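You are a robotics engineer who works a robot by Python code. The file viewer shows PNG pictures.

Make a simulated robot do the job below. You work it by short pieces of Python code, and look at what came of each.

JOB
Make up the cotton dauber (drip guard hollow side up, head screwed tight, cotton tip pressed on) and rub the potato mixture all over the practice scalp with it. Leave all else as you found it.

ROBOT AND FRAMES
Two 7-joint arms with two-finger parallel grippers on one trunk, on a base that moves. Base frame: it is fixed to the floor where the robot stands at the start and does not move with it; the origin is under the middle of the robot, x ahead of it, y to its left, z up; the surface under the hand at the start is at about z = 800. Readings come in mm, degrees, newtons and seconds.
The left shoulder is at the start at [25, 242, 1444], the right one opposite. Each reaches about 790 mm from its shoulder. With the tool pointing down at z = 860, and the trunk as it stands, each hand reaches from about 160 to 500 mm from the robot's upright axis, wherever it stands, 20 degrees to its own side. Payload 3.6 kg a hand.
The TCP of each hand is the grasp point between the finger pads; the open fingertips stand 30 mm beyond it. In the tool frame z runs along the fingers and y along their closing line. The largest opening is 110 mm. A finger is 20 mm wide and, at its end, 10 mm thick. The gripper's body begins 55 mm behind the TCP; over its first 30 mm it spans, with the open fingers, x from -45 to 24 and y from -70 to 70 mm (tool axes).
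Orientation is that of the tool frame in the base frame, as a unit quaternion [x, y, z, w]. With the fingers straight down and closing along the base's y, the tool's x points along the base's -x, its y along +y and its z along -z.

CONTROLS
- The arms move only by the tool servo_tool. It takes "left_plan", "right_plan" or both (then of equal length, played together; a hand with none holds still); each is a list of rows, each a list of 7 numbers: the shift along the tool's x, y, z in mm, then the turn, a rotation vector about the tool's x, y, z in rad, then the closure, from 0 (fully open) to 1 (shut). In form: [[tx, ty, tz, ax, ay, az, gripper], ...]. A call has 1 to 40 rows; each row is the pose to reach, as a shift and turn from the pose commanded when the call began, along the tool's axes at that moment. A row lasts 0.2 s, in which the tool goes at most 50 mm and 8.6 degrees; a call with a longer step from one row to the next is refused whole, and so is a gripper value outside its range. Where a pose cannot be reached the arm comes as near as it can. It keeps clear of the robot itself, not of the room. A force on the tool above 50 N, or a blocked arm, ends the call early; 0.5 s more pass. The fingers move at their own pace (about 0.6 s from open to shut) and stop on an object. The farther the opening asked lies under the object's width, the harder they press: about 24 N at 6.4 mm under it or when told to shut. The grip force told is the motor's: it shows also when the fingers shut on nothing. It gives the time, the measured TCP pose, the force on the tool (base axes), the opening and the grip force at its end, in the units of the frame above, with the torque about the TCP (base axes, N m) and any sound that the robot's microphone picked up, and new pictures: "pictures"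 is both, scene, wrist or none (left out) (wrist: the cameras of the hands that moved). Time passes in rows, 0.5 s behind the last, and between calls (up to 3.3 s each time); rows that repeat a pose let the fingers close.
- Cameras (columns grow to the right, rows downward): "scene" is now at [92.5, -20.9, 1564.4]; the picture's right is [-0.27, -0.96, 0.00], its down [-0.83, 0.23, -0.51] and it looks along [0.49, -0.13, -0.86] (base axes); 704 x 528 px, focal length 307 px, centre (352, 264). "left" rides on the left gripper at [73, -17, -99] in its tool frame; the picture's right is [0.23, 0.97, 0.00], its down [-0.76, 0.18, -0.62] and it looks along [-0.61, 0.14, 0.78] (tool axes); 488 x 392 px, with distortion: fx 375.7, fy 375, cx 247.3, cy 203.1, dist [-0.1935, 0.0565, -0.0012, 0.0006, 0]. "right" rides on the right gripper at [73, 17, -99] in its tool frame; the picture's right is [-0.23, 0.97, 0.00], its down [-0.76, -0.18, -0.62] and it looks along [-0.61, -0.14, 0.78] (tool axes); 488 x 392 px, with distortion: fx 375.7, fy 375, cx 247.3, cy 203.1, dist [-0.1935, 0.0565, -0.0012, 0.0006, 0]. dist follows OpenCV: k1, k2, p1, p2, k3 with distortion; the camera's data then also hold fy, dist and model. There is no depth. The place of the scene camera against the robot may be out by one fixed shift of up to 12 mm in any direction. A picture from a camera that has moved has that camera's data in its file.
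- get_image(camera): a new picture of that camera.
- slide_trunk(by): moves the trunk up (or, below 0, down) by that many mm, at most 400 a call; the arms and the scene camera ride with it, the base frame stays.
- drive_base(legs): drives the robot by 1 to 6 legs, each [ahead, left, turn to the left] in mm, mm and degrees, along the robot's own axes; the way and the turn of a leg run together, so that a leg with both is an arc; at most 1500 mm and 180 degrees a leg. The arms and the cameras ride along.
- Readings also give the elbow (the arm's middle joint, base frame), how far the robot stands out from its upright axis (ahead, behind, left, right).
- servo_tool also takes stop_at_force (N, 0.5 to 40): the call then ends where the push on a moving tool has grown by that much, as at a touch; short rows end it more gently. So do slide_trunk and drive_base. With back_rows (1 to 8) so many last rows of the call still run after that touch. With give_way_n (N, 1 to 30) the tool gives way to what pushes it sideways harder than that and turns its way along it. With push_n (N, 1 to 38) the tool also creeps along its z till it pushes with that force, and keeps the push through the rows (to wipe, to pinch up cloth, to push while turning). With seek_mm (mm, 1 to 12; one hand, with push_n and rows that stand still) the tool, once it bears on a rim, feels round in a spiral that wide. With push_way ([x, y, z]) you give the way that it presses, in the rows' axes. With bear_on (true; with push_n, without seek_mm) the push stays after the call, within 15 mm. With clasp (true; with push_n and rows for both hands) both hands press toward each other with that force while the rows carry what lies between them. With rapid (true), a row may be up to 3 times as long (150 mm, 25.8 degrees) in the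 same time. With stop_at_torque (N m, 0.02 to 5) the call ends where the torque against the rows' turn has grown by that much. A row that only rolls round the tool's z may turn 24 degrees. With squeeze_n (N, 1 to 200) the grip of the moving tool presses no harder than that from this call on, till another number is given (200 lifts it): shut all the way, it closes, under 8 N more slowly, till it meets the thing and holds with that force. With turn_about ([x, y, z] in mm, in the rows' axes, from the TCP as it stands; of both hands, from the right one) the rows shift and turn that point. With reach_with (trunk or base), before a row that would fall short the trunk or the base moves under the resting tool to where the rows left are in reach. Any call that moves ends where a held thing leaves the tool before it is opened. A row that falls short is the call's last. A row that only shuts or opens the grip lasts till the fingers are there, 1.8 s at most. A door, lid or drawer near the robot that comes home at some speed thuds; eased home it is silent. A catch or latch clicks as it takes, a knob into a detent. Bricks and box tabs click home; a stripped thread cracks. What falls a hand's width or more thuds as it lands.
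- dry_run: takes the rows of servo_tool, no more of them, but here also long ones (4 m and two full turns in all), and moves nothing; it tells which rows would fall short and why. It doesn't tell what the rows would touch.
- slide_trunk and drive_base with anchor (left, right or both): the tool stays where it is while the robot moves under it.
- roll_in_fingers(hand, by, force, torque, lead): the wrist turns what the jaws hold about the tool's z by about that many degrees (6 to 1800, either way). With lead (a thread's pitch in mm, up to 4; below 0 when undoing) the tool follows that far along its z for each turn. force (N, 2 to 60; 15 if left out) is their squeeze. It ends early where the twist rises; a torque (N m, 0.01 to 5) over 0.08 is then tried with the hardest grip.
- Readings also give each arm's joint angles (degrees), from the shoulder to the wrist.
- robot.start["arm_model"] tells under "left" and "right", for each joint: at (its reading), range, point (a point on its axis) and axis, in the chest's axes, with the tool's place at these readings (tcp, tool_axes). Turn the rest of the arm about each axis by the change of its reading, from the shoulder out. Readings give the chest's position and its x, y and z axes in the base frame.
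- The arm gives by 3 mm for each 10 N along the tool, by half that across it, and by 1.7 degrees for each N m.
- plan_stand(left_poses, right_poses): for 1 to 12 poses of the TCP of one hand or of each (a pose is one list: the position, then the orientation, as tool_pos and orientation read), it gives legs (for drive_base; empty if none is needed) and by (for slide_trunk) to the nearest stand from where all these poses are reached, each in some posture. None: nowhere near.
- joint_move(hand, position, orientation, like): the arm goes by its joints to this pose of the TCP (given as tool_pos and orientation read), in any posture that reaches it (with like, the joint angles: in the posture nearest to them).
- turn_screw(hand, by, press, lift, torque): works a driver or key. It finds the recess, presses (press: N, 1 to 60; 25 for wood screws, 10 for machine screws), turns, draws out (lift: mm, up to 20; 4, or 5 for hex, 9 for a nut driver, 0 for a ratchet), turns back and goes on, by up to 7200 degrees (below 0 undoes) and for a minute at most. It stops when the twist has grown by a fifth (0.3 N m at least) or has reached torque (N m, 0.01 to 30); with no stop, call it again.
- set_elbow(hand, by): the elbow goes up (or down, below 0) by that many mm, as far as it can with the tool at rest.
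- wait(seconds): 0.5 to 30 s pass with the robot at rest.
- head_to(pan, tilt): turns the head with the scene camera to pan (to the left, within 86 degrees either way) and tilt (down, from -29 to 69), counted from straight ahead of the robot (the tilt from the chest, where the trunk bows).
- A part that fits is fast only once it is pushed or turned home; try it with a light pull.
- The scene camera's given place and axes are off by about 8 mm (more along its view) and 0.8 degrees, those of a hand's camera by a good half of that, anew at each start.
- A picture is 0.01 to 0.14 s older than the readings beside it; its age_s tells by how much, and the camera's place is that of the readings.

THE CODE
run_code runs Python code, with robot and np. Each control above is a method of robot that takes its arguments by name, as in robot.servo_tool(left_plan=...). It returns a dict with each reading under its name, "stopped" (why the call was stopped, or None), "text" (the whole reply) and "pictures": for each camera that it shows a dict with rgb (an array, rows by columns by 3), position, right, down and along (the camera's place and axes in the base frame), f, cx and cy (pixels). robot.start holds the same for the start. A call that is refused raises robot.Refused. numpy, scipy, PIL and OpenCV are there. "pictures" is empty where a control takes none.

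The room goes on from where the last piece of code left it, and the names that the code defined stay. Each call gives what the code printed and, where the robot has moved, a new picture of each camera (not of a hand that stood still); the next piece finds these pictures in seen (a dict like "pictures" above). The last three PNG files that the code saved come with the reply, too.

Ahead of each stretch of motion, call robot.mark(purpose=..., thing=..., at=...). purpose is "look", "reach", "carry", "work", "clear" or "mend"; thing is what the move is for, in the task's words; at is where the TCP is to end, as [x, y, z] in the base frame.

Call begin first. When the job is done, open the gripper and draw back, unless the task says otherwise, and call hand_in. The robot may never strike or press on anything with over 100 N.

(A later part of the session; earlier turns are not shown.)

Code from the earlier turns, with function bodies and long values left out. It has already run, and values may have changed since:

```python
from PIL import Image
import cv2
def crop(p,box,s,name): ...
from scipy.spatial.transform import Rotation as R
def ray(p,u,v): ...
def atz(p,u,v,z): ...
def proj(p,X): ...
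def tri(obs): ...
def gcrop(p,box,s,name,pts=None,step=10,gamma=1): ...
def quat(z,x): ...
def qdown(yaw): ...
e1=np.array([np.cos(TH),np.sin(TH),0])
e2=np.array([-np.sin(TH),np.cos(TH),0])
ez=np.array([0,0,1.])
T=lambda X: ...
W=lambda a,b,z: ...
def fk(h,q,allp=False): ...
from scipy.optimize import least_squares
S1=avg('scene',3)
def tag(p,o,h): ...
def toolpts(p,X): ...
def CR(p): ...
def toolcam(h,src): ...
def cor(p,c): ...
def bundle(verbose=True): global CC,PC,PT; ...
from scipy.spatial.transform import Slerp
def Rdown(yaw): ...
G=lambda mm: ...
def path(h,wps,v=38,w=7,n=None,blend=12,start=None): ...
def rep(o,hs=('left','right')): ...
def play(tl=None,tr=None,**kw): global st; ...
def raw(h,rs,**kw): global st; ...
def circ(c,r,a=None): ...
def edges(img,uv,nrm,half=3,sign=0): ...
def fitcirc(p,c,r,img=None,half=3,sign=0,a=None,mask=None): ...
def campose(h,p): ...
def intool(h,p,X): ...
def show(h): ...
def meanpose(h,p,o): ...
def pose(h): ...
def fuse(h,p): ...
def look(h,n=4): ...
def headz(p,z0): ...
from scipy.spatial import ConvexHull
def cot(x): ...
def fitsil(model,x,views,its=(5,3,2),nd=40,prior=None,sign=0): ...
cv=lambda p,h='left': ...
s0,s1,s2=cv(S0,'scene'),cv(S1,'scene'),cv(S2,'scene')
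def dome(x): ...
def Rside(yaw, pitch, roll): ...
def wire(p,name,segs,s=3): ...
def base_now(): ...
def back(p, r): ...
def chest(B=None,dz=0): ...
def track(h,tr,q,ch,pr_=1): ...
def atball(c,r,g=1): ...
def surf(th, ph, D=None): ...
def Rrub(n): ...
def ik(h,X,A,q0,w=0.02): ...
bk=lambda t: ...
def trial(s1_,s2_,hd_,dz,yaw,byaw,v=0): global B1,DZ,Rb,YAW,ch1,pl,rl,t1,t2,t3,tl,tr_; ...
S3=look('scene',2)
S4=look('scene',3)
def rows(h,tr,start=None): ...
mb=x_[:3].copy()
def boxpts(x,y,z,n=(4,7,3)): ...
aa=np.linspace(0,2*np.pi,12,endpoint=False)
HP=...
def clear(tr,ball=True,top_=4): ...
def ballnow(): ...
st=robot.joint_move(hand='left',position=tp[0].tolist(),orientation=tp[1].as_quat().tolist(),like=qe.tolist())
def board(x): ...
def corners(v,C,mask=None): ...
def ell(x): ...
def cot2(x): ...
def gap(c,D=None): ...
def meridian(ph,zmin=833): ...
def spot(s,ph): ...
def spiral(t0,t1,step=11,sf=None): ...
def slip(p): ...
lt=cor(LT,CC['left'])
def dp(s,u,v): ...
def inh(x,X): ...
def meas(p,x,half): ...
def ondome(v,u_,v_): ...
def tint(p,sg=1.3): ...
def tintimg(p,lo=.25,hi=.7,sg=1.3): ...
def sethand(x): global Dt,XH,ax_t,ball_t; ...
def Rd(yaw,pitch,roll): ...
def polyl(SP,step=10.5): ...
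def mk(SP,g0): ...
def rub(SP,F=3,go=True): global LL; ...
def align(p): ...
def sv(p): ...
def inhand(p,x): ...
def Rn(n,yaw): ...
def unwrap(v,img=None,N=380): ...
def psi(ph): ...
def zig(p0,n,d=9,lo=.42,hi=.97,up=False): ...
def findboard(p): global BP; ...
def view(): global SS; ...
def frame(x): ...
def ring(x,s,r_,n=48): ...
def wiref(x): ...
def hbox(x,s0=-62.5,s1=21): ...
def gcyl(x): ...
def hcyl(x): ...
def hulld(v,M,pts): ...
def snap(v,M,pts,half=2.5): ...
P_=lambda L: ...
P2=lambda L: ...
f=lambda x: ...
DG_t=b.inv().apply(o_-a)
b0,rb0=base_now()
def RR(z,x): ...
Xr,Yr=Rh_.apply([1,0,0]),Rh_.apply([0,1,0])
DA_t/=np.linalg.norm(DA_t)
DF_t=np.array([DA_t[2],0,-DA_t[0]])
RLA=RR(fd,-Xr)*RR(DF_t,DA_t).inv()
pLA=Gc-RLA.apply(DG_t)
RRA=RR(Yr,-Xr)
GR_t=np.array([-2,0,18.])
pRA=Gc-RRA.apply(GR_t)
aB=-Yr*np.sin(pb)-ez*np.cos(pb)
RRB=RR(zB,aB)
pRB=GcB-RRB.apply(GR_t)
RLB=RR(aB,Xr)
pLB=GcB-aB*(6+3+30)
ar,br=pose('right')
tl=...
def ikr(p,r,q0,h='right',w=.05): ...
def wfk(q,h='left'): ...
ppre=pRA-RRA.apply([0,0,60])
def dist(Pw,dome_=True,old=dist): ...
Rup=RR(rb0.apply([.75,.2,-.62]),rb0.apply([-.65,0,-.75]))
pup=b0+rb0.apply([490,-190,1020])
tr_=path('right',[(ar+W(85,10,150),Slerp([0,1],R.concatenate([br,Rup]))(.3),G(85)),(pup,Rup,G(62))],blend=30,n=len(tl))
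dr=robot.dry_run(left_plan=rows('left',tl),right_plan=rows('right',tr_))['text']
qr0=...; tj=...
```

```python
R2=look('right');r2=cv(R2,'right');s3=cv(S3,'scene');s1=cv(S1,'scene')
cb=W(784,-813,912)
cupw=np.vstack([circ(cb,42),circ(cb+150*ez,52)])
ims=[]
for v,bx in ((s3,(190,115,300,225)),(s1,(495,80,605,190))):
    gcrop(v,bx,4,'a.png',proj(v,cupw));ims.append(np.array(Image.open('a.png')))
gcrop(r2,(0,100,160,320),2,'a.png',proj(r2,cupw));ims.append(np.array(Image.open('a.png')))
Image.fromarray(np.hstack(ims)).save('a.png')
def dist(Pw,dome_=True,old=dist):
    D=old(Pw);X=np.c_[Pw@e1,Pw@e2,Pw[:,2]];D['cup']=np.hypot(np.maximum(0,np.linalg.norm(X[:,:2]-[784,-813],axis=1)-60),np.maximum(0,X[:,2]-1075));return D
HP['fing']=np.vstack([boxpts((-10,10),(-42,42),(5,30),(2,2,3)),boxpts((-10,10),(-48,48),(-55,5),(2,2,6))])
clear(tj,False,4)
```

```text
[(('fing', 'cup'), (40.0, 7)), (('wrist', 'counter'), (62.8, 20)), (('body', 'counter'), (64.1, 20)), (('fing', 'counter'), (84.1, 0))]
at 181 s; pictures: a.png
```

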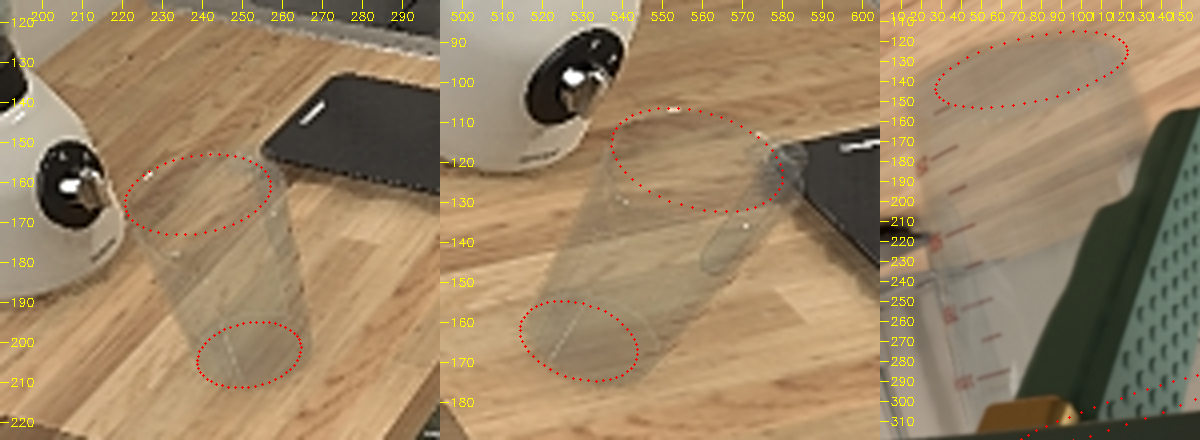

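```python
qe,e=ikr(ppre,RRA,np.array([11,3,2,113,117,-96,57.]))
robot.mark(purpose="mend",thing="drip guard of the cotton dauber",at=pRA.tolist())
st=robot.joint_move(hand='right',position=ppre.tolist(),orientation=RRA.as_quat().tolist(),like=qe.tolist());rep(st);print(T(np.array(st['right_elbow'])))
R3=look('right');S16=look('scene',3);L37=look('left')
def x_from(o,a_,f_):
    M=R.from_euler('z',8,degrees=True)*R.from_matrix(np.stack([a_,np.cross(f_,a_),f_],1));y,p,r=M.as_euler('ZYX',degrees=True);return np.array([*T(o),y,-p,r])
a,b=pose('left');xw=x_from(a+b.apply(DG_t),b.apply(DA_t),b.apply(DF_t));print(xw)
gcrop(R3,(110,0,400,300),3,'a.png',proj(cv(R3,'right'),wiref(xw)));gcrop(S16,(510,270,660,420),6,'b.png',proj(sv(S16),wiref(xw)));gcrop(L37,(130,0,350,280),3,'c.png',proj(cv(L37),wiref(xw)))
```

```text
t 185.3 stopped None
left T [ 715.3  -447.91 1023.4 ] z [-13.33 -97.71 -16.59] x [ 0.99 -0.15  0.07] F [0.8, -0.2, -0.5] M [0.02, 0.01, 0.03] open 14.9 23.7 q [38.4, 28.2, -40.7, 102.3, 110.0, -49.8, -132.8]
right T [ 625.53 -505.46 1019.1 ] z [52.76 84.95  0.44] x [-0.85  0.53  0.  ] F [-0.2, -0.5, -0.1] M [-0.01, 0.01, 0.0] open 62.9 0.0 q [33.2, 49.9, -50.0, 113.5, 149.0, -33.3, 9.9]
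[ 264.27 -788.9  1032.6 ]
[ 666.82 -440.64 1019.83  148.31    0.31 -100.23]
at 185 s; pictures: scene, right, a.png, b.png, c.png
```

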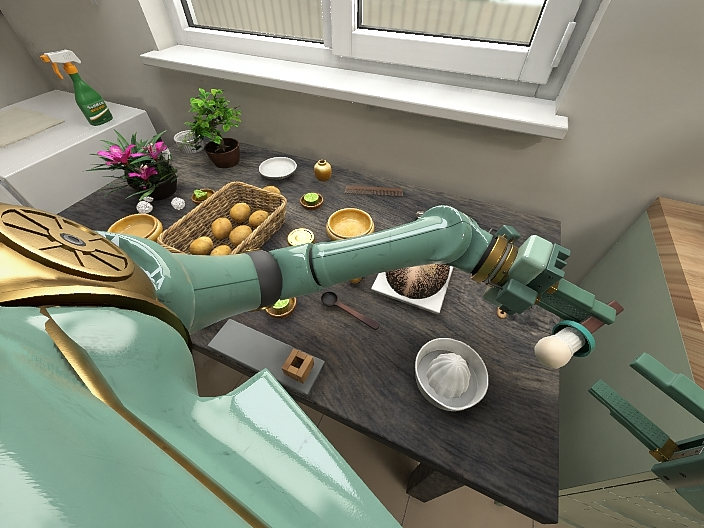

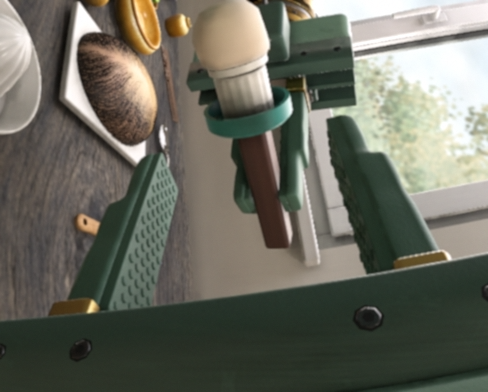

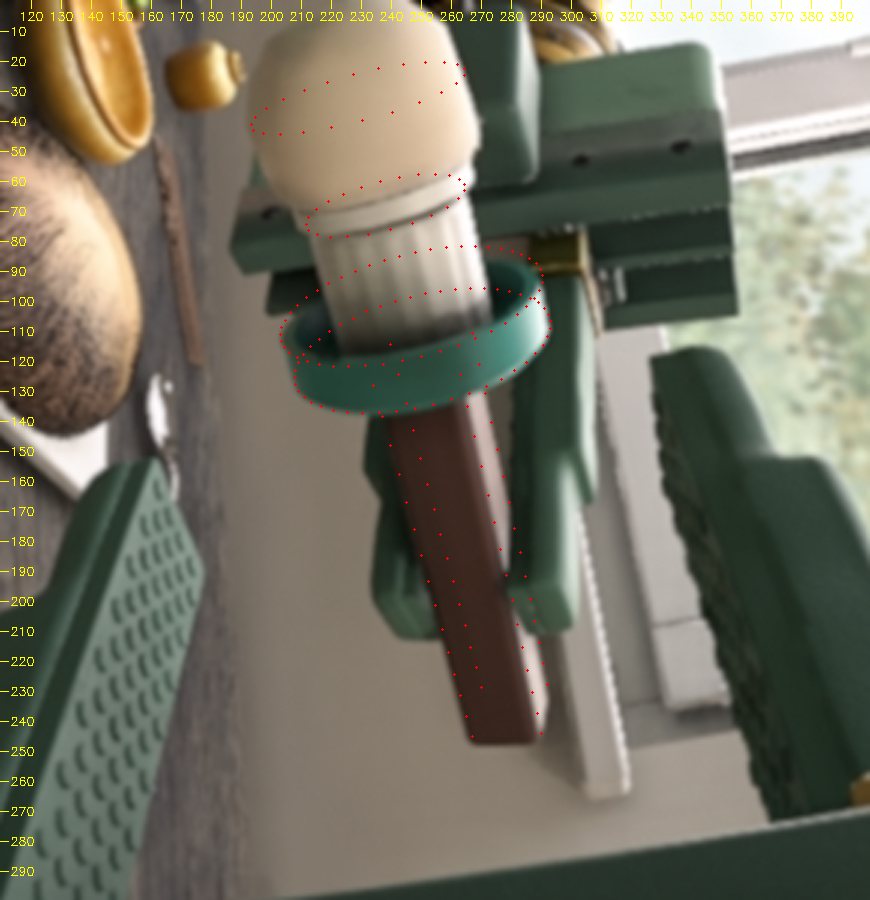

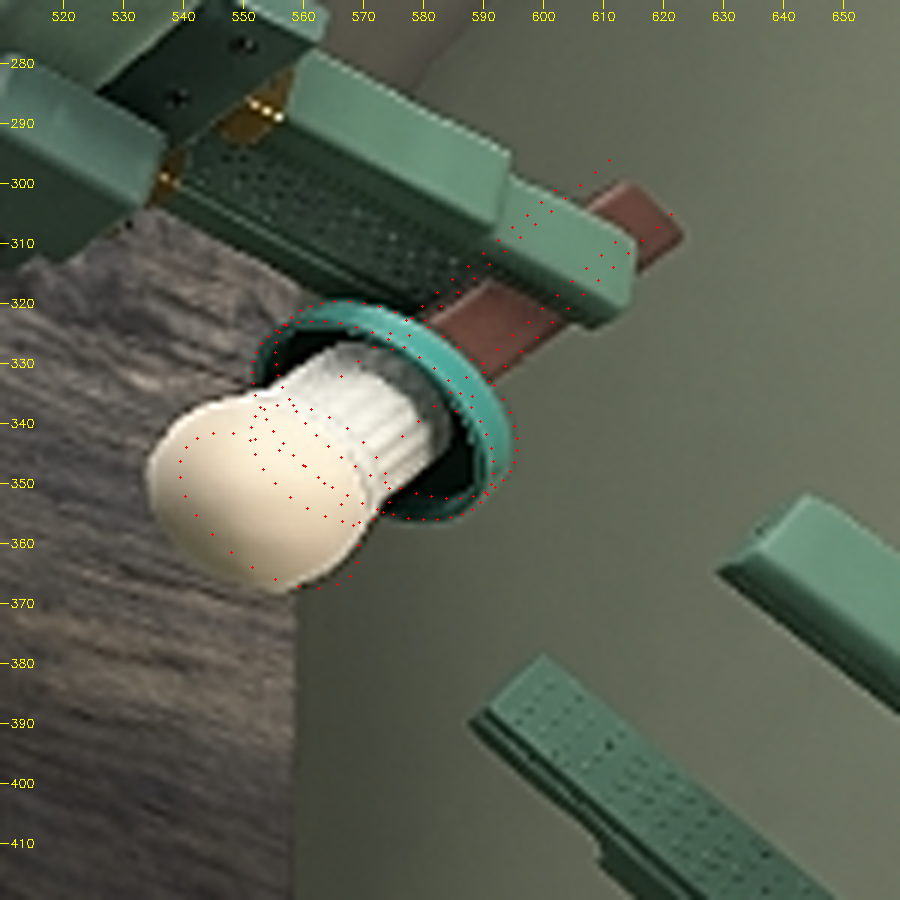

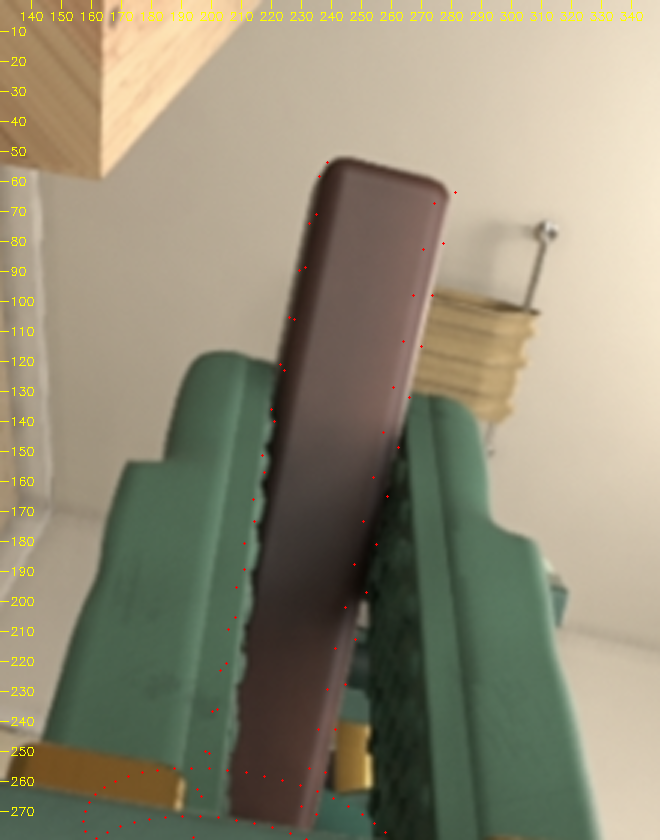

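```python
def handhulls(h):
    a,b=pose(h);w=st[h+'_opening']/2;B=lambda *r:a+b.apply(boxpts(*r,(2,2,2)))
    return [B((-10,10),(s*w,s*(w+10)),(5,30)) for s in(-1,1)]+[B((-10,10),(s*w,s*(w+16)),(-55,7)) for s in(-1,1)]
def fitd(x,views,sig=(3,3,3,4,4,2),its=(6,3,2),names=None):
    occ=handhulls('left')+handhulls('right');x0=np.array(x[:6],float);x=x0.copy();parts=[lambda x:hbox(x,-61.8),gcyl,hcyl]
    for half in its:
        obs=[]
        for v in views:
            cotm=np.vstack([ring(x,48.6,14.5),ring(x,60,17.5),ring(x,80,14)])
            for k,m in enumerate(parts):
                uv=proj(v,m(x));H=uv[ConvexHull(uv).vertices];H=np.vstack([H,H[:1]]);L=np.r_[0,np.cumsum(np.linalg.norm(np.diff(H,axis=0),axis=1))]
                t=np.arange(0,L[-1],4);pts=np.c_[np.interp(t,L,H[:,0]),np.interp(t,L,H[:,1])]
                ok=(pts.min(1)>4)&(pts[:,0]<v['rgb'].shape[1]-4)&(pts[:,1]<v['rgb'].shape[0]-4)
                for M in occ+[cotm]+[o(x) for j,o in enumerate(parts) if j!=k]:
                    X=M-v['position']
                    if (X@v['along']/np.linalg.norm(X,axis=1)).min()>.4:ok&=hulld(v,M,pts)>2.5
                if 'body' in v:ok&=pts[:,1]<v['body'][0]+v['body'][1]*pts[:,0]-4
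                if ok.sum()<2:continue
                eq=ConvexHull(uv).equations;pts=pts[ok];n=eq[(pts@eq[:,:2].T+eq[:,2]).argmax(1),:2]
                e,w=edges(np.sqrt(v['rgb'].astype(float))*16,pts,n,half*(1 if 'dist' in v else .8))
                if (w>3).any():obs.append((v,m,e[w>3]))
        o=least_squares(lambda y:np.concatenate([hulld(v,m(y),e)*v.get('wt',1) for v,m,e in obs]+[(y-x0)/sig]),x,loss='cauchy',f_scale=.8);x=o.x
    print('fit',x,'n',len(o.fun),'med',np.median(np.abs(o.fun)).round(2));return x
def hv(p,h):return dict(cv(p,h),body=(238,.155) if h=='left' else (326,-.135))
vs=[hv(R3,'right'),dict(sv(S16),wt=.7),hv(L37,'left')]
xw=fitd(xw+[0,0,0,-3,0,0],vs)
def showfit(x,vs,name='a.png',H=600):
    ims=[]
    for v in vs:
        uv=proj(v,wiref(x));lo=np.maximum(uv.min(0)-20,0).astype(int);hi=np.minimum(uv.max(0)+20,v['rgb'].shape[1::-1]).astype(int)
        if (hi-lo).min()<10:continue
        gcrop(v,(*lo,*hi),max(2,int(round(H/(hi[1]-lo[1])))),name,uv,step=20);im=np.array(Image.open(name));ims.append(cv2.resize(im,(im.shape[1]*H//im.shape[0],H),interpolation=cv2.INTER_AREA))
    Image.fromarray(np.hstack(ims)).save(name)
showfit(xw,vs)
o_,a_,u_,v_=frame(xw);zr=Yr-a_*(Yr@a_);RRA=RR(zr,a_);pRA=o_-RRA.apply(GR_t)
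tr_=path('right',[(pRA-RRA.apply([0,0,35]),RRA,G(60)),(pRA,RRA,G(58))],v=14)
Lx=[(pLA,RLA,1)]*len(tr_)+[(pLA,RLA,G(34)),(pLA-RLA.apply([0,0,55]),RLA,G(34)),(pLB-aB*105,RLB,G(30)),(pLB,RLB,G(30))]
Rx=tr_+[(pRA,RRA,G(44)),(pRA,RRA,G(44)),(pRB,RRB,G(44)),(pRB,RRB,G(44))]
print(robot.dry_run(left_plan=rows('left',Lx),right_plan=rows('right',Rx))['text'])
```

```text
fit [ 669.81 -439.44 1019.74  144.57    0.55  -99.96] n 137 med 0.35
every row is in reach
at 185 s; pictures: scene, a.png
```

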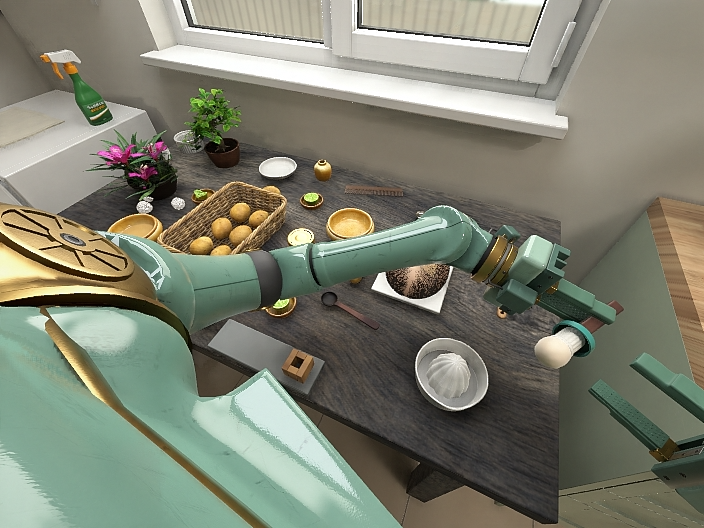

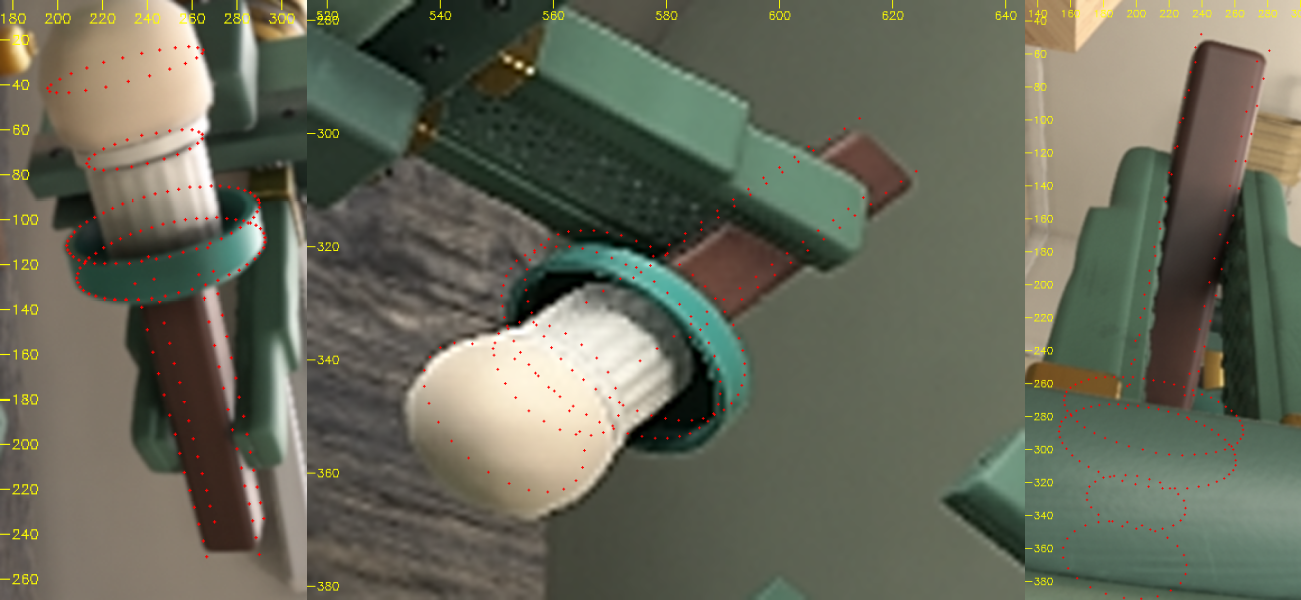

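```python
GR_t=np.array([-2,0,17.]);pRA=o_-RRA.apply(GR_t)
play(tr=path('right',[(pRA-RRA.apply([0,0,35]),RRA,G(60)),(pRA,RRA,G(58))],v=12))
a,b=show('right');print('guard in right tool',b.inv().apply(o_-a))
raw('right',[[0,0,0,0,0,0,G(50)],[0,0,0,0,0,0,1]],squeeze_n=200);rep(st,['left'])
R4=look('right');S17=look('scene',3);L38=look('left')
vs=[hv(R4,'right'),dict(sv(S17),wt=.3),hv(L38,'left')];xw=fitd(xw,vs);showfit(xw,vs)
```

```text
t 187.1 stopped None
right T [ 658.86 -452.31 1020.4 ] z [57.46 81.84 -0.39] x [-0.82  0.57  0.01] F [0.5, -0.4, -0.6] M [0.0, -0.01, -0.02] open 60.0 0.1 q [41.2, 42.2, -60.1, 112.9, 133.0, -19.0, 17.4]
  > right joints allow a turn about the tool's z of: [180.0, -220.0]
right pose [ 658.45 -452.98 1020.7 ] z [32.92 46.9  -0.26] x [-0.82  0.57  0.01]
guard in right tool [-1.53 -0.87 17.61]
t 188.6 stopped None
right T [ 659.03 -452.08 1020.5 ] z [57.68 81.69 -0.76] x [-0.82  0.58  0.01] F [-1.3, 0.4, 0.0] M [0.0, 0.01, -0.01] open 42.3 23.7 q [41.5, 42.3, -60.6, 113.1, 132.6, -18.4, 17.8]
  > left_mean force: [0.28, -0.22, 0.66]
  > right_mean force: [-0.3, 0.32, -0.09]
  > right joints allow a turn about the tool's z of: [180.0, -220.0]
t 188.6 stopped None
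left T [ 715.69 -447.85 1023.9 ] z [-13.21 -97.76 -16.38] x [ 0.99 -0.14  0.06] F [1.9, -0.1, 3.0] M [0.01, 0.14, 0.01] open 14.9 23.8 q [38.4, 28.2, -40.7, 102.2, 110.1, -49.8, -132.6]
  > left_mean force: [0.28, -0.22, 0.66]
  > right_mean force: [-0.3, 0.32, -0.09]
  > right joints allow a turn about the tool's z of: [180.0, -220.0]
fit [ 670.   -441.49 1020.34  143.66    1.31  -98.62] n 89 med 0.27
at 189 s; pictures: scene, right, a.png
```

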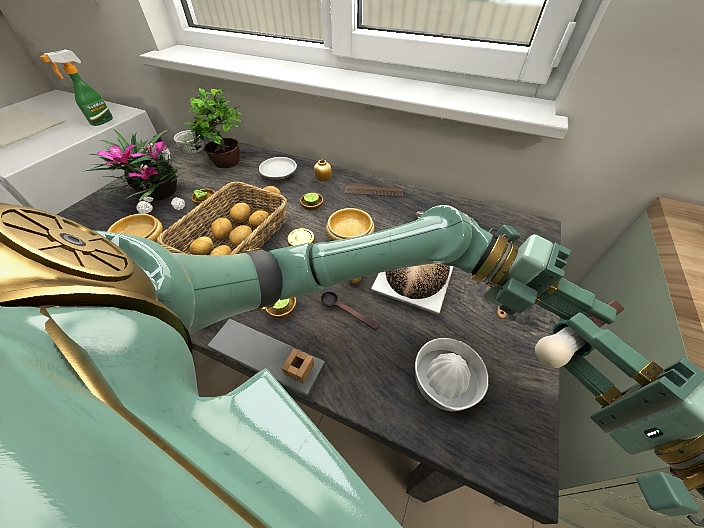

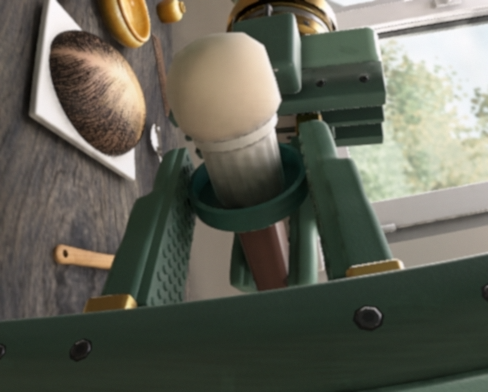

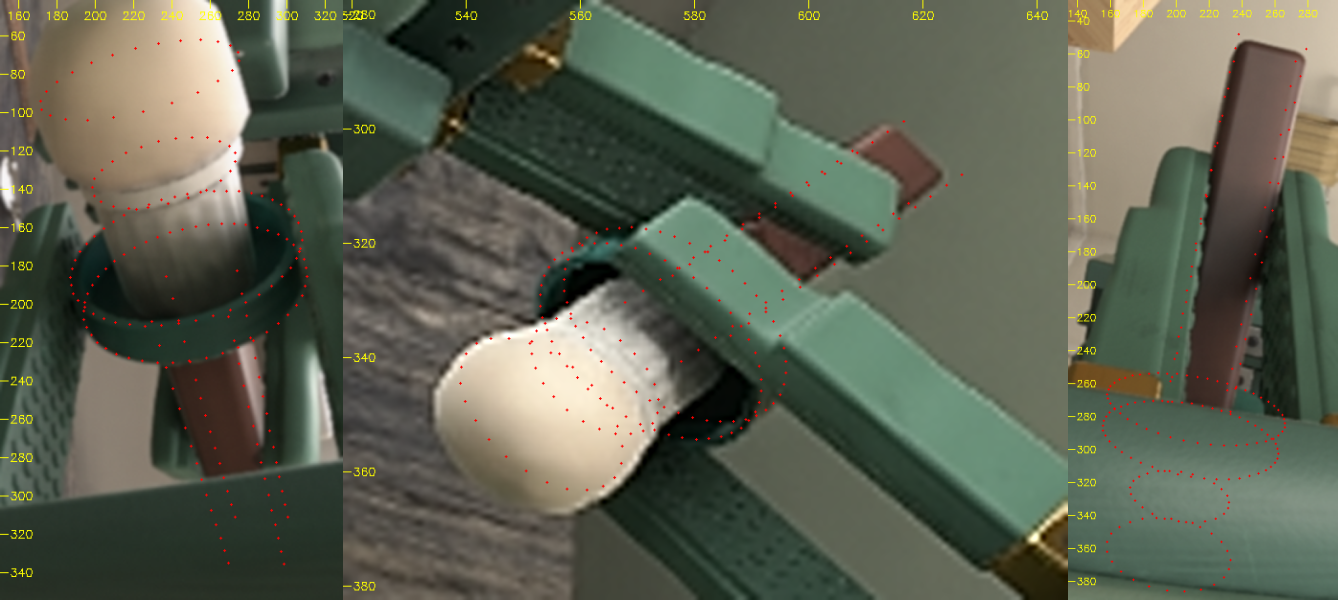

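```python
def mat(x):o,a_,u,v=frame(x);return o,R.from_matrix(np.stack([a_,u,v],1))
def xof(o,M):m=M.as_matrix();return x_from(o,m[:,0],m[:,2])
ar,br=pose('right');al,bl=pose('left');o_,M_=mat(xw);IR=(br.inv().apply(o_-ar),br.inv()*M_)
def axial(x,back=0):
    o,a_,u,v=frame(x);xx=max([u,-u,v,-v],key=lambda d:d@Xr);return o-a_*(6+4+30+back),RR(a_,xx)
xB=xof(pRB+RRB.apply(IR[0]),RRB*IR[1]);pL,rL=axial(xB,100)
l1=al-bl.apply([0,0,50])
tl=[(al,bl,G(32))]*2+path('left',[(l1,bl,G(32)),(l1+Yr*35-Xr*25+ez*70,Slerp([0,1],R.concatenate([bl,rL]))(.55),G(32)),(pL,rL,G(32))],n=20,blend=15)
tl=[(p,r,G(32)) for p,r,g in tl]
tr_=[(ar,br,1)]*6+path('right',[(pRB,RRB,1)],n=16)
FB=boxpts((-10,10),(-32,32),(-55,30),(3,7,9))
print([round(float(np.linalg.norm((pl_+rl_.apply(np.vstack([FB,HP['body']])))[:,None]-wiref(xof(pr_+rr_.apply(IR[0]),rr_*IR[1]))[None],axis=2).min())) for (pl_,rl_,_),(pr_,rr_,_) in zip(tl,tr_)])
clear(tr_,False);dr=robot.dry_run(left_plan=rows('left',tl),right_plan=rows('right',tr_))['text'];print(dr)
if dr.startswith('every'):
    robot.mark(purpose="mend",thing="cotton dauber's handle",at=axial(xB)[0].tolist())
    play(tl=tl,tr=tr_)
    ar,br=pose('right');xw=xof(ar+br.apply(IR[0]),br*IR[1]);print(xw)
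    R5=look('right');S18=look('scene',3);L39=look('left')
    vs=[hv(R5,'right'),dict(sv(S18),wt=.3),hv(L39,'left')];xw=fitd(xw,vs);showfit(xw,vs)
```

```text
[4, 4, 3, 5, 20, 23, 26, 31, 39, 48, 58, 67, 68, 64, 55, 44, 34, 26, 21, 20, 20, 21]
[(('wrist', 'counter'), (62.1, 5)), (('cam', 'counter'), (67.8, 18)), (('body', 'counter'), (104.9, 8)), (('fing', 'juicer'), (107.9, 5))]
every row is in reach
t 193.6 stopped None
left T [ 691.22 -406.66 1125.2 ] z [-27.08 -40.53 -87.32] x [ 0.91 -0.41 -0.09] F [-0.5, 0.6, 0.6] M [-0.03, 0.01, 0.01] open 32.2 0.1 q [89.3, 29.5, -67.4, 100.4, 134.9, -102.8, -79.9]
right T [ 645.66 -475.47 1007.2 ] z [ 45.78  73.71 -49.71] x [-0.26 -0.42 -0.87] F [0.3, -0.1, 0.3] M [0.01, 0.0, 0.0] open 42.3 23.7 q [57.3, 46.9, -66.0, 119.1, 94.1, -44.8, -9.3]
  > left joints allow a turn about the tool's z of: [130.0, -290.0]
  > right joints allow a turn about the tool's z of: [180.0, -160.0]
[ 652.97 -463.15 1001.96 -123.9   -61.22  -10.96]
fit [ 652.89 -463.85 1001.45 -121.35  -60.54   -0.45] n 131 med 0.32
at 194 s; pictures: scene, right, left, a.png
```

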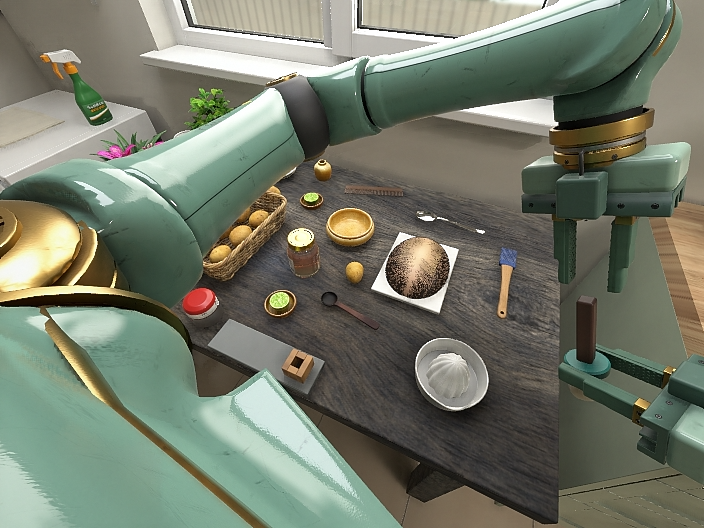

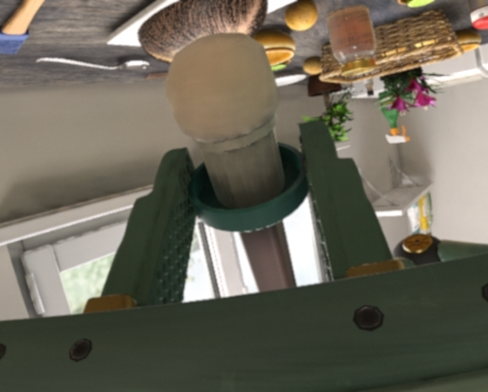

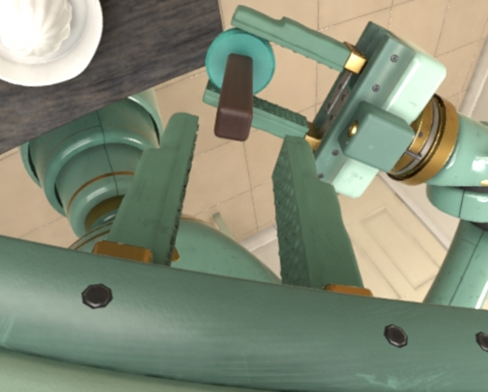

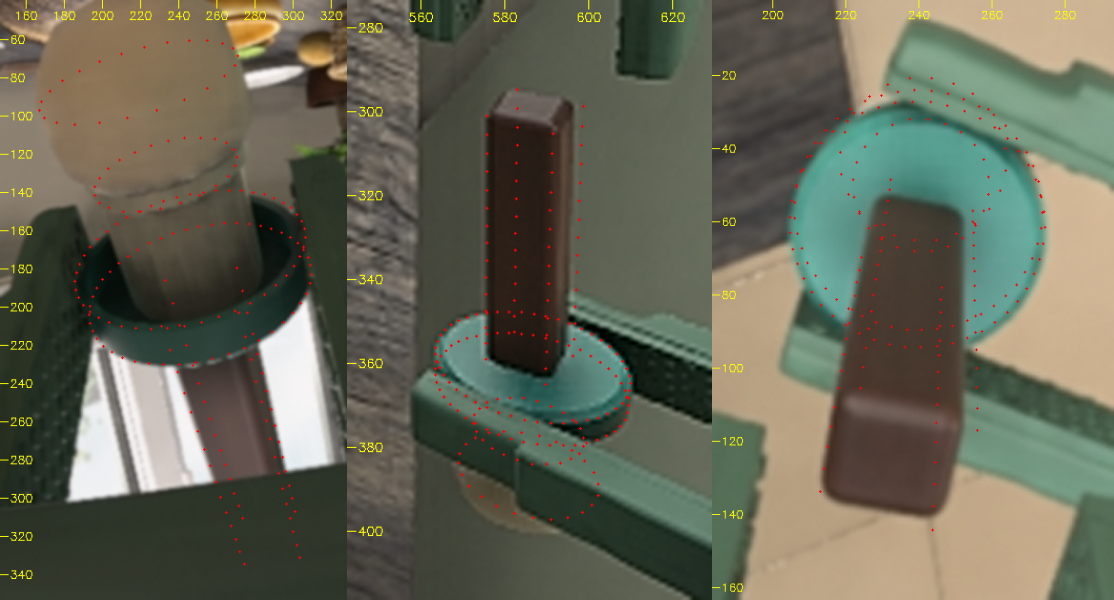

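```python
def at_tool(u,v,z):o,d=ray(lt,u,v);return o+d*(z-o[2])/d[2]
al,bl=pose('left');o_,a_,u_,v_=frame(xw);print('fit guard',bl.inv().apply(o_-al),'axis',bl.inv().apply(a_))
gz=bl.inv().apply(o_-al)[2];bt=at_tool(232.6,123,gz-88.8);gt=at_tool(239.5,63.5,gz-4);print(bt,gt)
axl=(gt-bt)/np.linalg.norm(gt-bt);rL2=bl*RR(axl,[1,0,0]);pL2=al+bl.apply(gt+axl*(4-40))
tl=path('left',[(pL2-rL2.apply([0,0,82]),rL2,G(32)),(pL2,rL2,G(30))],v=14)
dr=robot.dry_run(left_plan=rows('left',tl))['text'];print(dr)
if dr.startswith('every'):
    play(tl=tl,stop_at_force=4);al,bl=show('left');print('guard in left',bl.inv().apply(o_-al))
    L40=look('left');R6=look('right');S19=look('scene',2)
    crop(L40,(130,40,350,300),3,'a.png');crop(S19,(520,250,660,420),5,'b.png')
```

```text
fit guard [ -0.45  -0.48 140.78] axis [0.02 0.01 1.  ]
[-1.36 -2.14 51.98] [ -1.17  -0.43 136.78]
every row is in reach
t 198.0 stopped None
left T [ 662.59 -447.24 1035.5 ] z [-27.09 -42.35 -86.44] x [ 0.91 -0.41 -0.08] F [0.1, -0.5, -0.3] M [0.0, 0.0, 0.0] open 28.8 0.2 q [77.6, 24.1, -69.8, 101.6, 118.0, -94.1, -82.2]
  > left joints allow a turn about the tool's z of: [100.0, -300.0]
left pose [ 662.98 -446.12 1035.15] z [-15.47 -24.21 -49.57] x [ 0.91 -0.41 -0.08]
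guard in left [ 0.92  0.88 39.38]
at 198 s; pictures: scene, left, a.png, b.png
```

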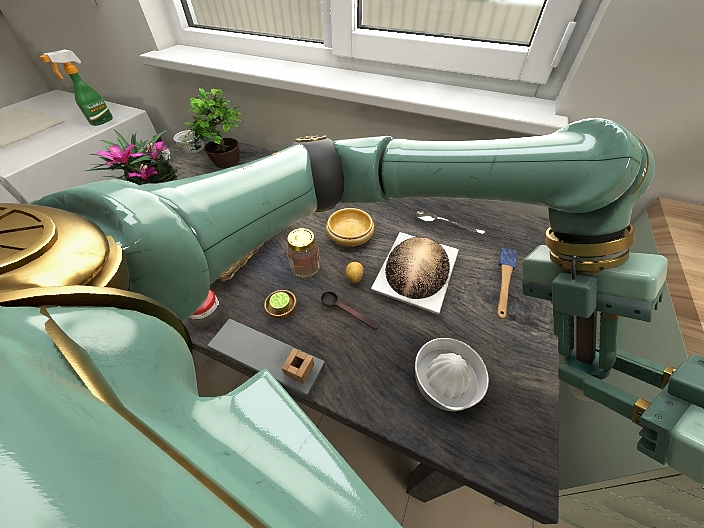

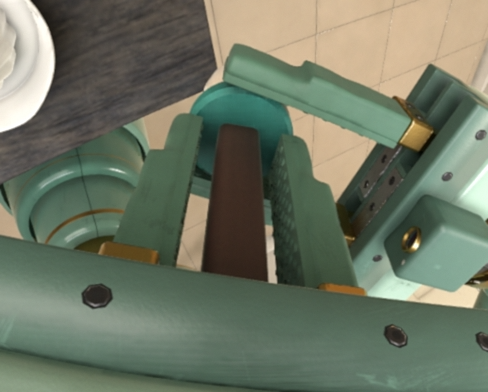

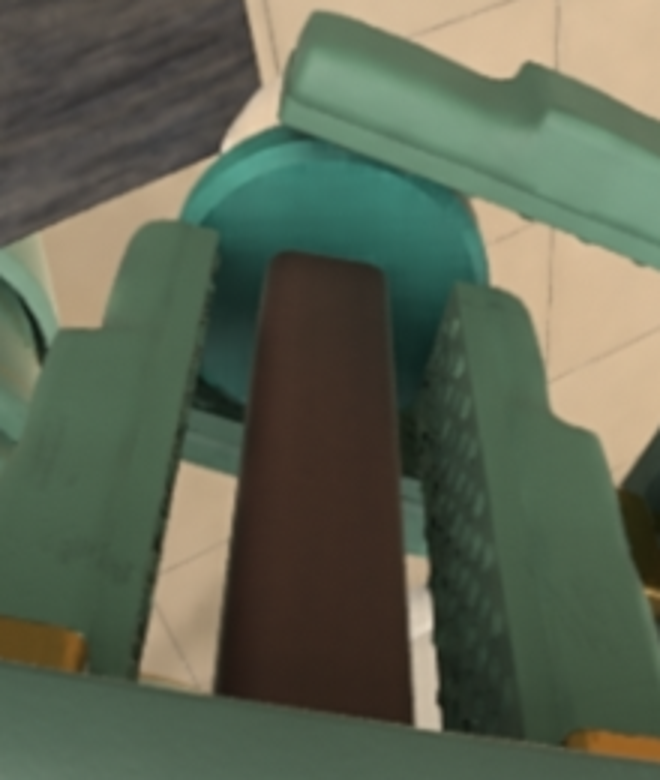

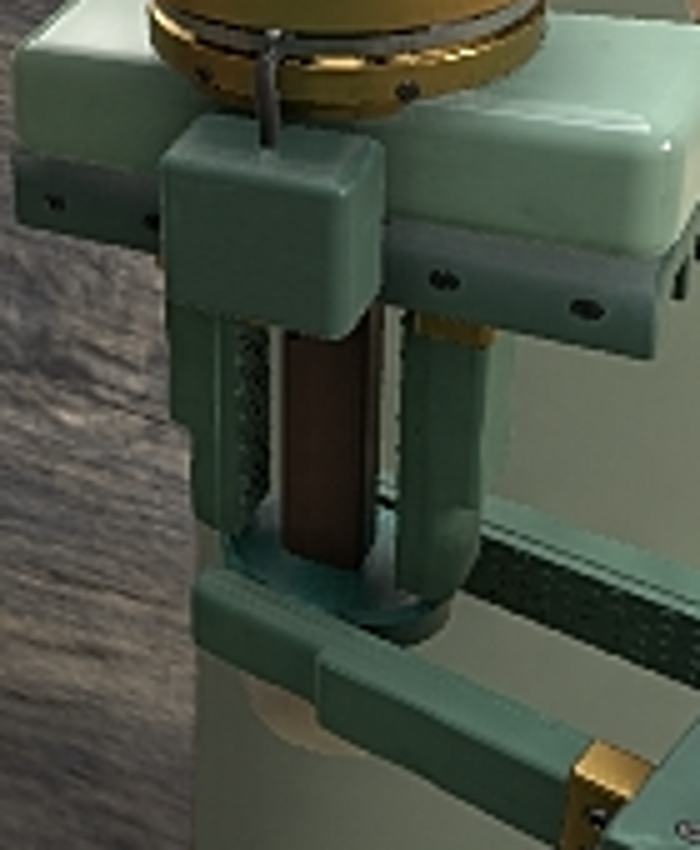

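```python
raw('left',[[0,0,0,0,0,0,G(22)],[0,0,0,0,0,0,1]],squeeze_n=200)
assert 13.5<st['left_opening']<17.5 and st['left_gripper_force']>18
al,bl=pose('left');ar,br=pose('right');HOV=(al,bl,ar,br)
robot.mark(purpose="clear",thing="drip guard of the cotton dauber",at=(ar-br.apply([0,0,70])).tolist())
raw('right',[[0,0,-z,0,0,0,G(62)] for z in (0,0,6,22,44,62,70)])
L41=look('left');R7=look('right');S20=look('scene',2)
al,bl=pose('left');xw=x_from(al+bl.apply([0,0,39.4]),bl.apply([0,0,1]),bl.apply([0,1,0]))
vs=[hv(R7,'right'),dict(sv(S20),wt=.3),hv(L41,'left')];xw=fitd(xw,vs,sig=(2,2,2,.7,.7,.5));showfit(xw,vs)
o_,a_,u_,v_=frame(xw);print(bl.inv().apply(o_-al),bl.inv().apply(a_))
ball_t=np.array([0,0,79.4]);HP['fing']=boxpts((-10,10),(-24,24),(-55,30),(2,3,6));HP['guard']=np.c_[22*np.cos(aa),22*np.sin(aa),0*aa+44];HP['head']=np.c_[13*np.cos(aa),13*np.sin(aa),0*aa+60]
Rb=Rside(55,62,0)
t1=path('left',[atball(W(800,-250,960),Rside(-22,58,0)),atball(W(840,20,965),Rside(12,56,0)),atball(W(780,300,950),Rside(40,58,0)),atball([mb[0],mb[1],915],Rb),atball([mb[0],mb[1],848],Rb)],blend=30,v=42)
clear(t1,top_=6);print(len(t1),robot.dry_run(left_plan=rows('left',t1))['text'])
```

```text
t 198.8 stopped None
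left T [ 662.08 -447.21 1035.2 ] z [-27.06 -42.38 -86.44] x [ 0.91 -0.41 -0.08] F [-0.6, 1.2, 0.5] M [0.0, -0.01, 0.05] open 15.5 24.1 q [77.6, 24.1, -69.8, 101.6, 118.1, -94.1, -82.1]
  > left_mean force: [-0.16, 0.35, 0.06]
  > right_mean force: [-0.07, 0.06, -0.08]
  > left joints allow a turn about the tool's z of: [100.0, -300.0]
t 200.9 stopped None
right T [ 613.38 -526.76 1042.4 ] z [ 45.47  73.83 -49.82] x [-0.26 -0.42 -0.87] F [-0.4, -0.1, 0.1] M [0.03, 0.02, 0.01] open 61.6 0.0 q [57.8, 58.8, -61.1, 124.3, 109.0, -46.7, -17.6]
  > right joints allow a turn about the tool's z of: [250.0, -160.0]
fit [ 652.12 -462.25 1001.86 -115.31  -60.05   -9.73] n 77 med 0.34
[ 0.46  0.89 38.86] [0.06 0.01 1.  ]
[(('ball', 'bowl'), (-9.5, 26)), (('head', 'bowl'), (18.0, 26)), (('guard', 'bowl'), (27.9, 26)), (('ball', 'table'), (31.5, 26)), (('fing', 'bowl'), (45.9, 26)), (('ball', 'jar'), (46.3, 13))]
27 every row is in reach
at 201 s; pictures: scene, right, left, a.png
```

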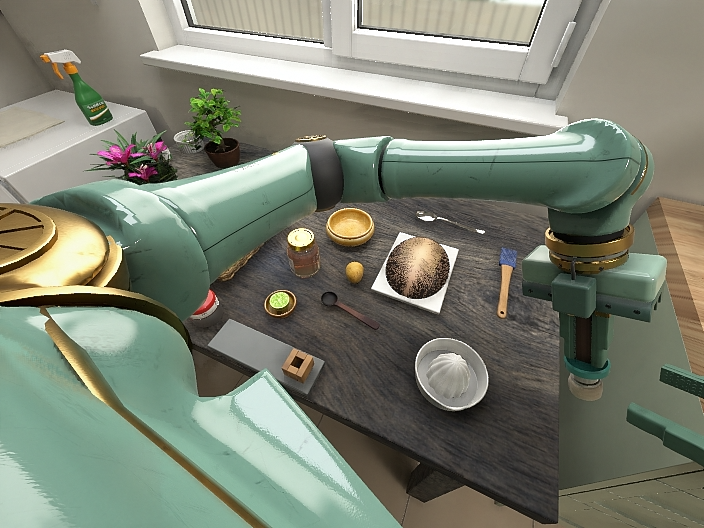

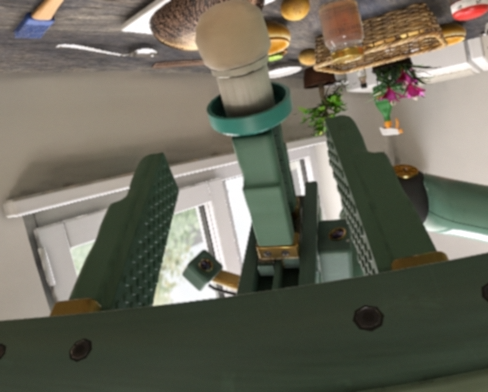

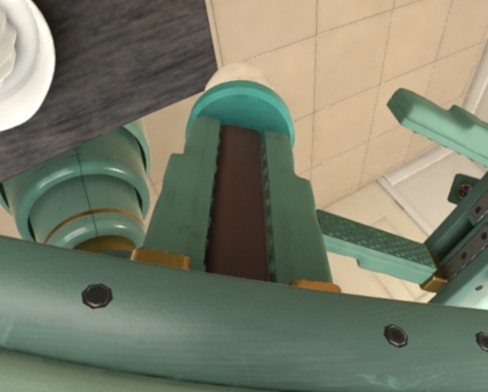

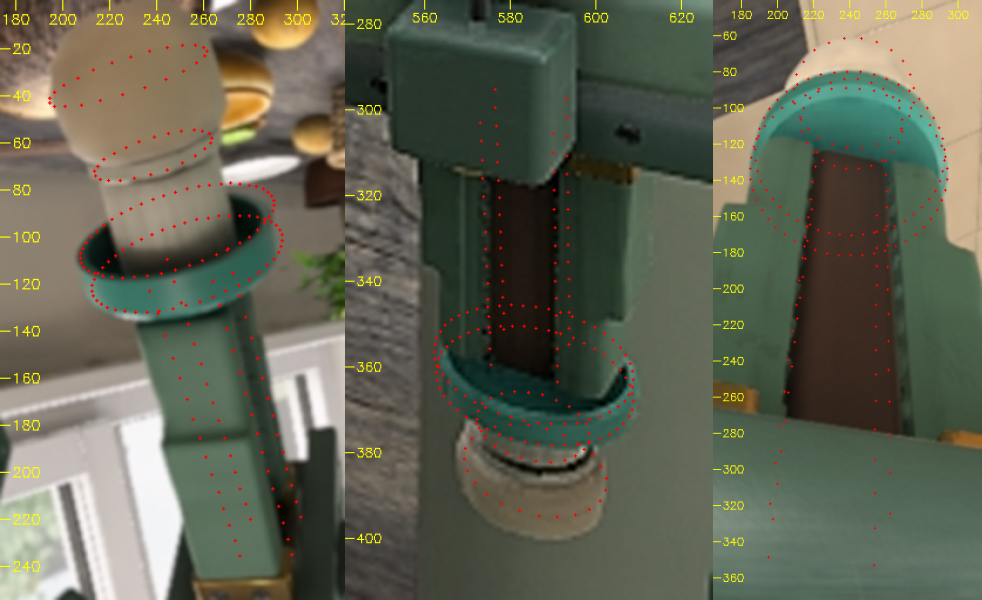

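```python
robot.mark(purpose="carry",thing="cotton dauber",at=t1[-1][0].tolist())
play(tl=t1);print(T(np.array(st['left_elbow'])));ballnow()
robot.mark(purpose="work",thing="potato mixture",at=atball([mb[0],mb[1],825],Rb)[0].tolist())
play(tl=path('left',[atball([mb[0],mb[1],816],Rb)],v=3.5),stop_at_force=3)
c=ballnow();L42=look('left');S21=look('scene',3);crop(L42,(80,0,400,200),3,'a.png');gcrop(S21,(85,165,185,260),6,'b.png')
```

```text
t 206.9 stopped None
left T [669.93 435.37 915.8 ] z [ 26.79  38.06 -88.51] x [0.51 0.73 0.47] F [0.2, -0.1, -0.5] M [0.02, 0.02, -0.01] open 15.5 23.9 q [76.0, 111.6, -111.2, 73.2, 97.7, -36.8, -124.7]
  > left joints allow a turn about the tool's z of: [40.0, -340.0]
[ 416.95  227.85 1243.8 ]
ball [690.91 465.54 845.49]
t 209.1 stopped stopped in row 8 (left hand): the force on the tool changed by as much as was asked; the commanded pose now lies on the row's line, as far along as the tool got
left T [671.06 433.81 896.7 ] z [ 26.79  38.06 -88.51] x [0.51 0.73 0.47] F [-0.6, -0.1, 0.3] M [0.01, 0.01, -0.02] open 15.5 23.9 q [76.3, 109.0, -115.6, 71.0, 98.2, -32.7, -125.1]
  > left joints allow a turn about the tool's z of: [40.0, -340.0]
  > stopped in row 8 (left hand): the force on the tool changed by as much as was asked; the commanded pose now lies on the row's line, as far along as the tool got
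ball [691.2  464.62 826.49]
at 209 s; pictures: scene, left, a.png, b.png
```

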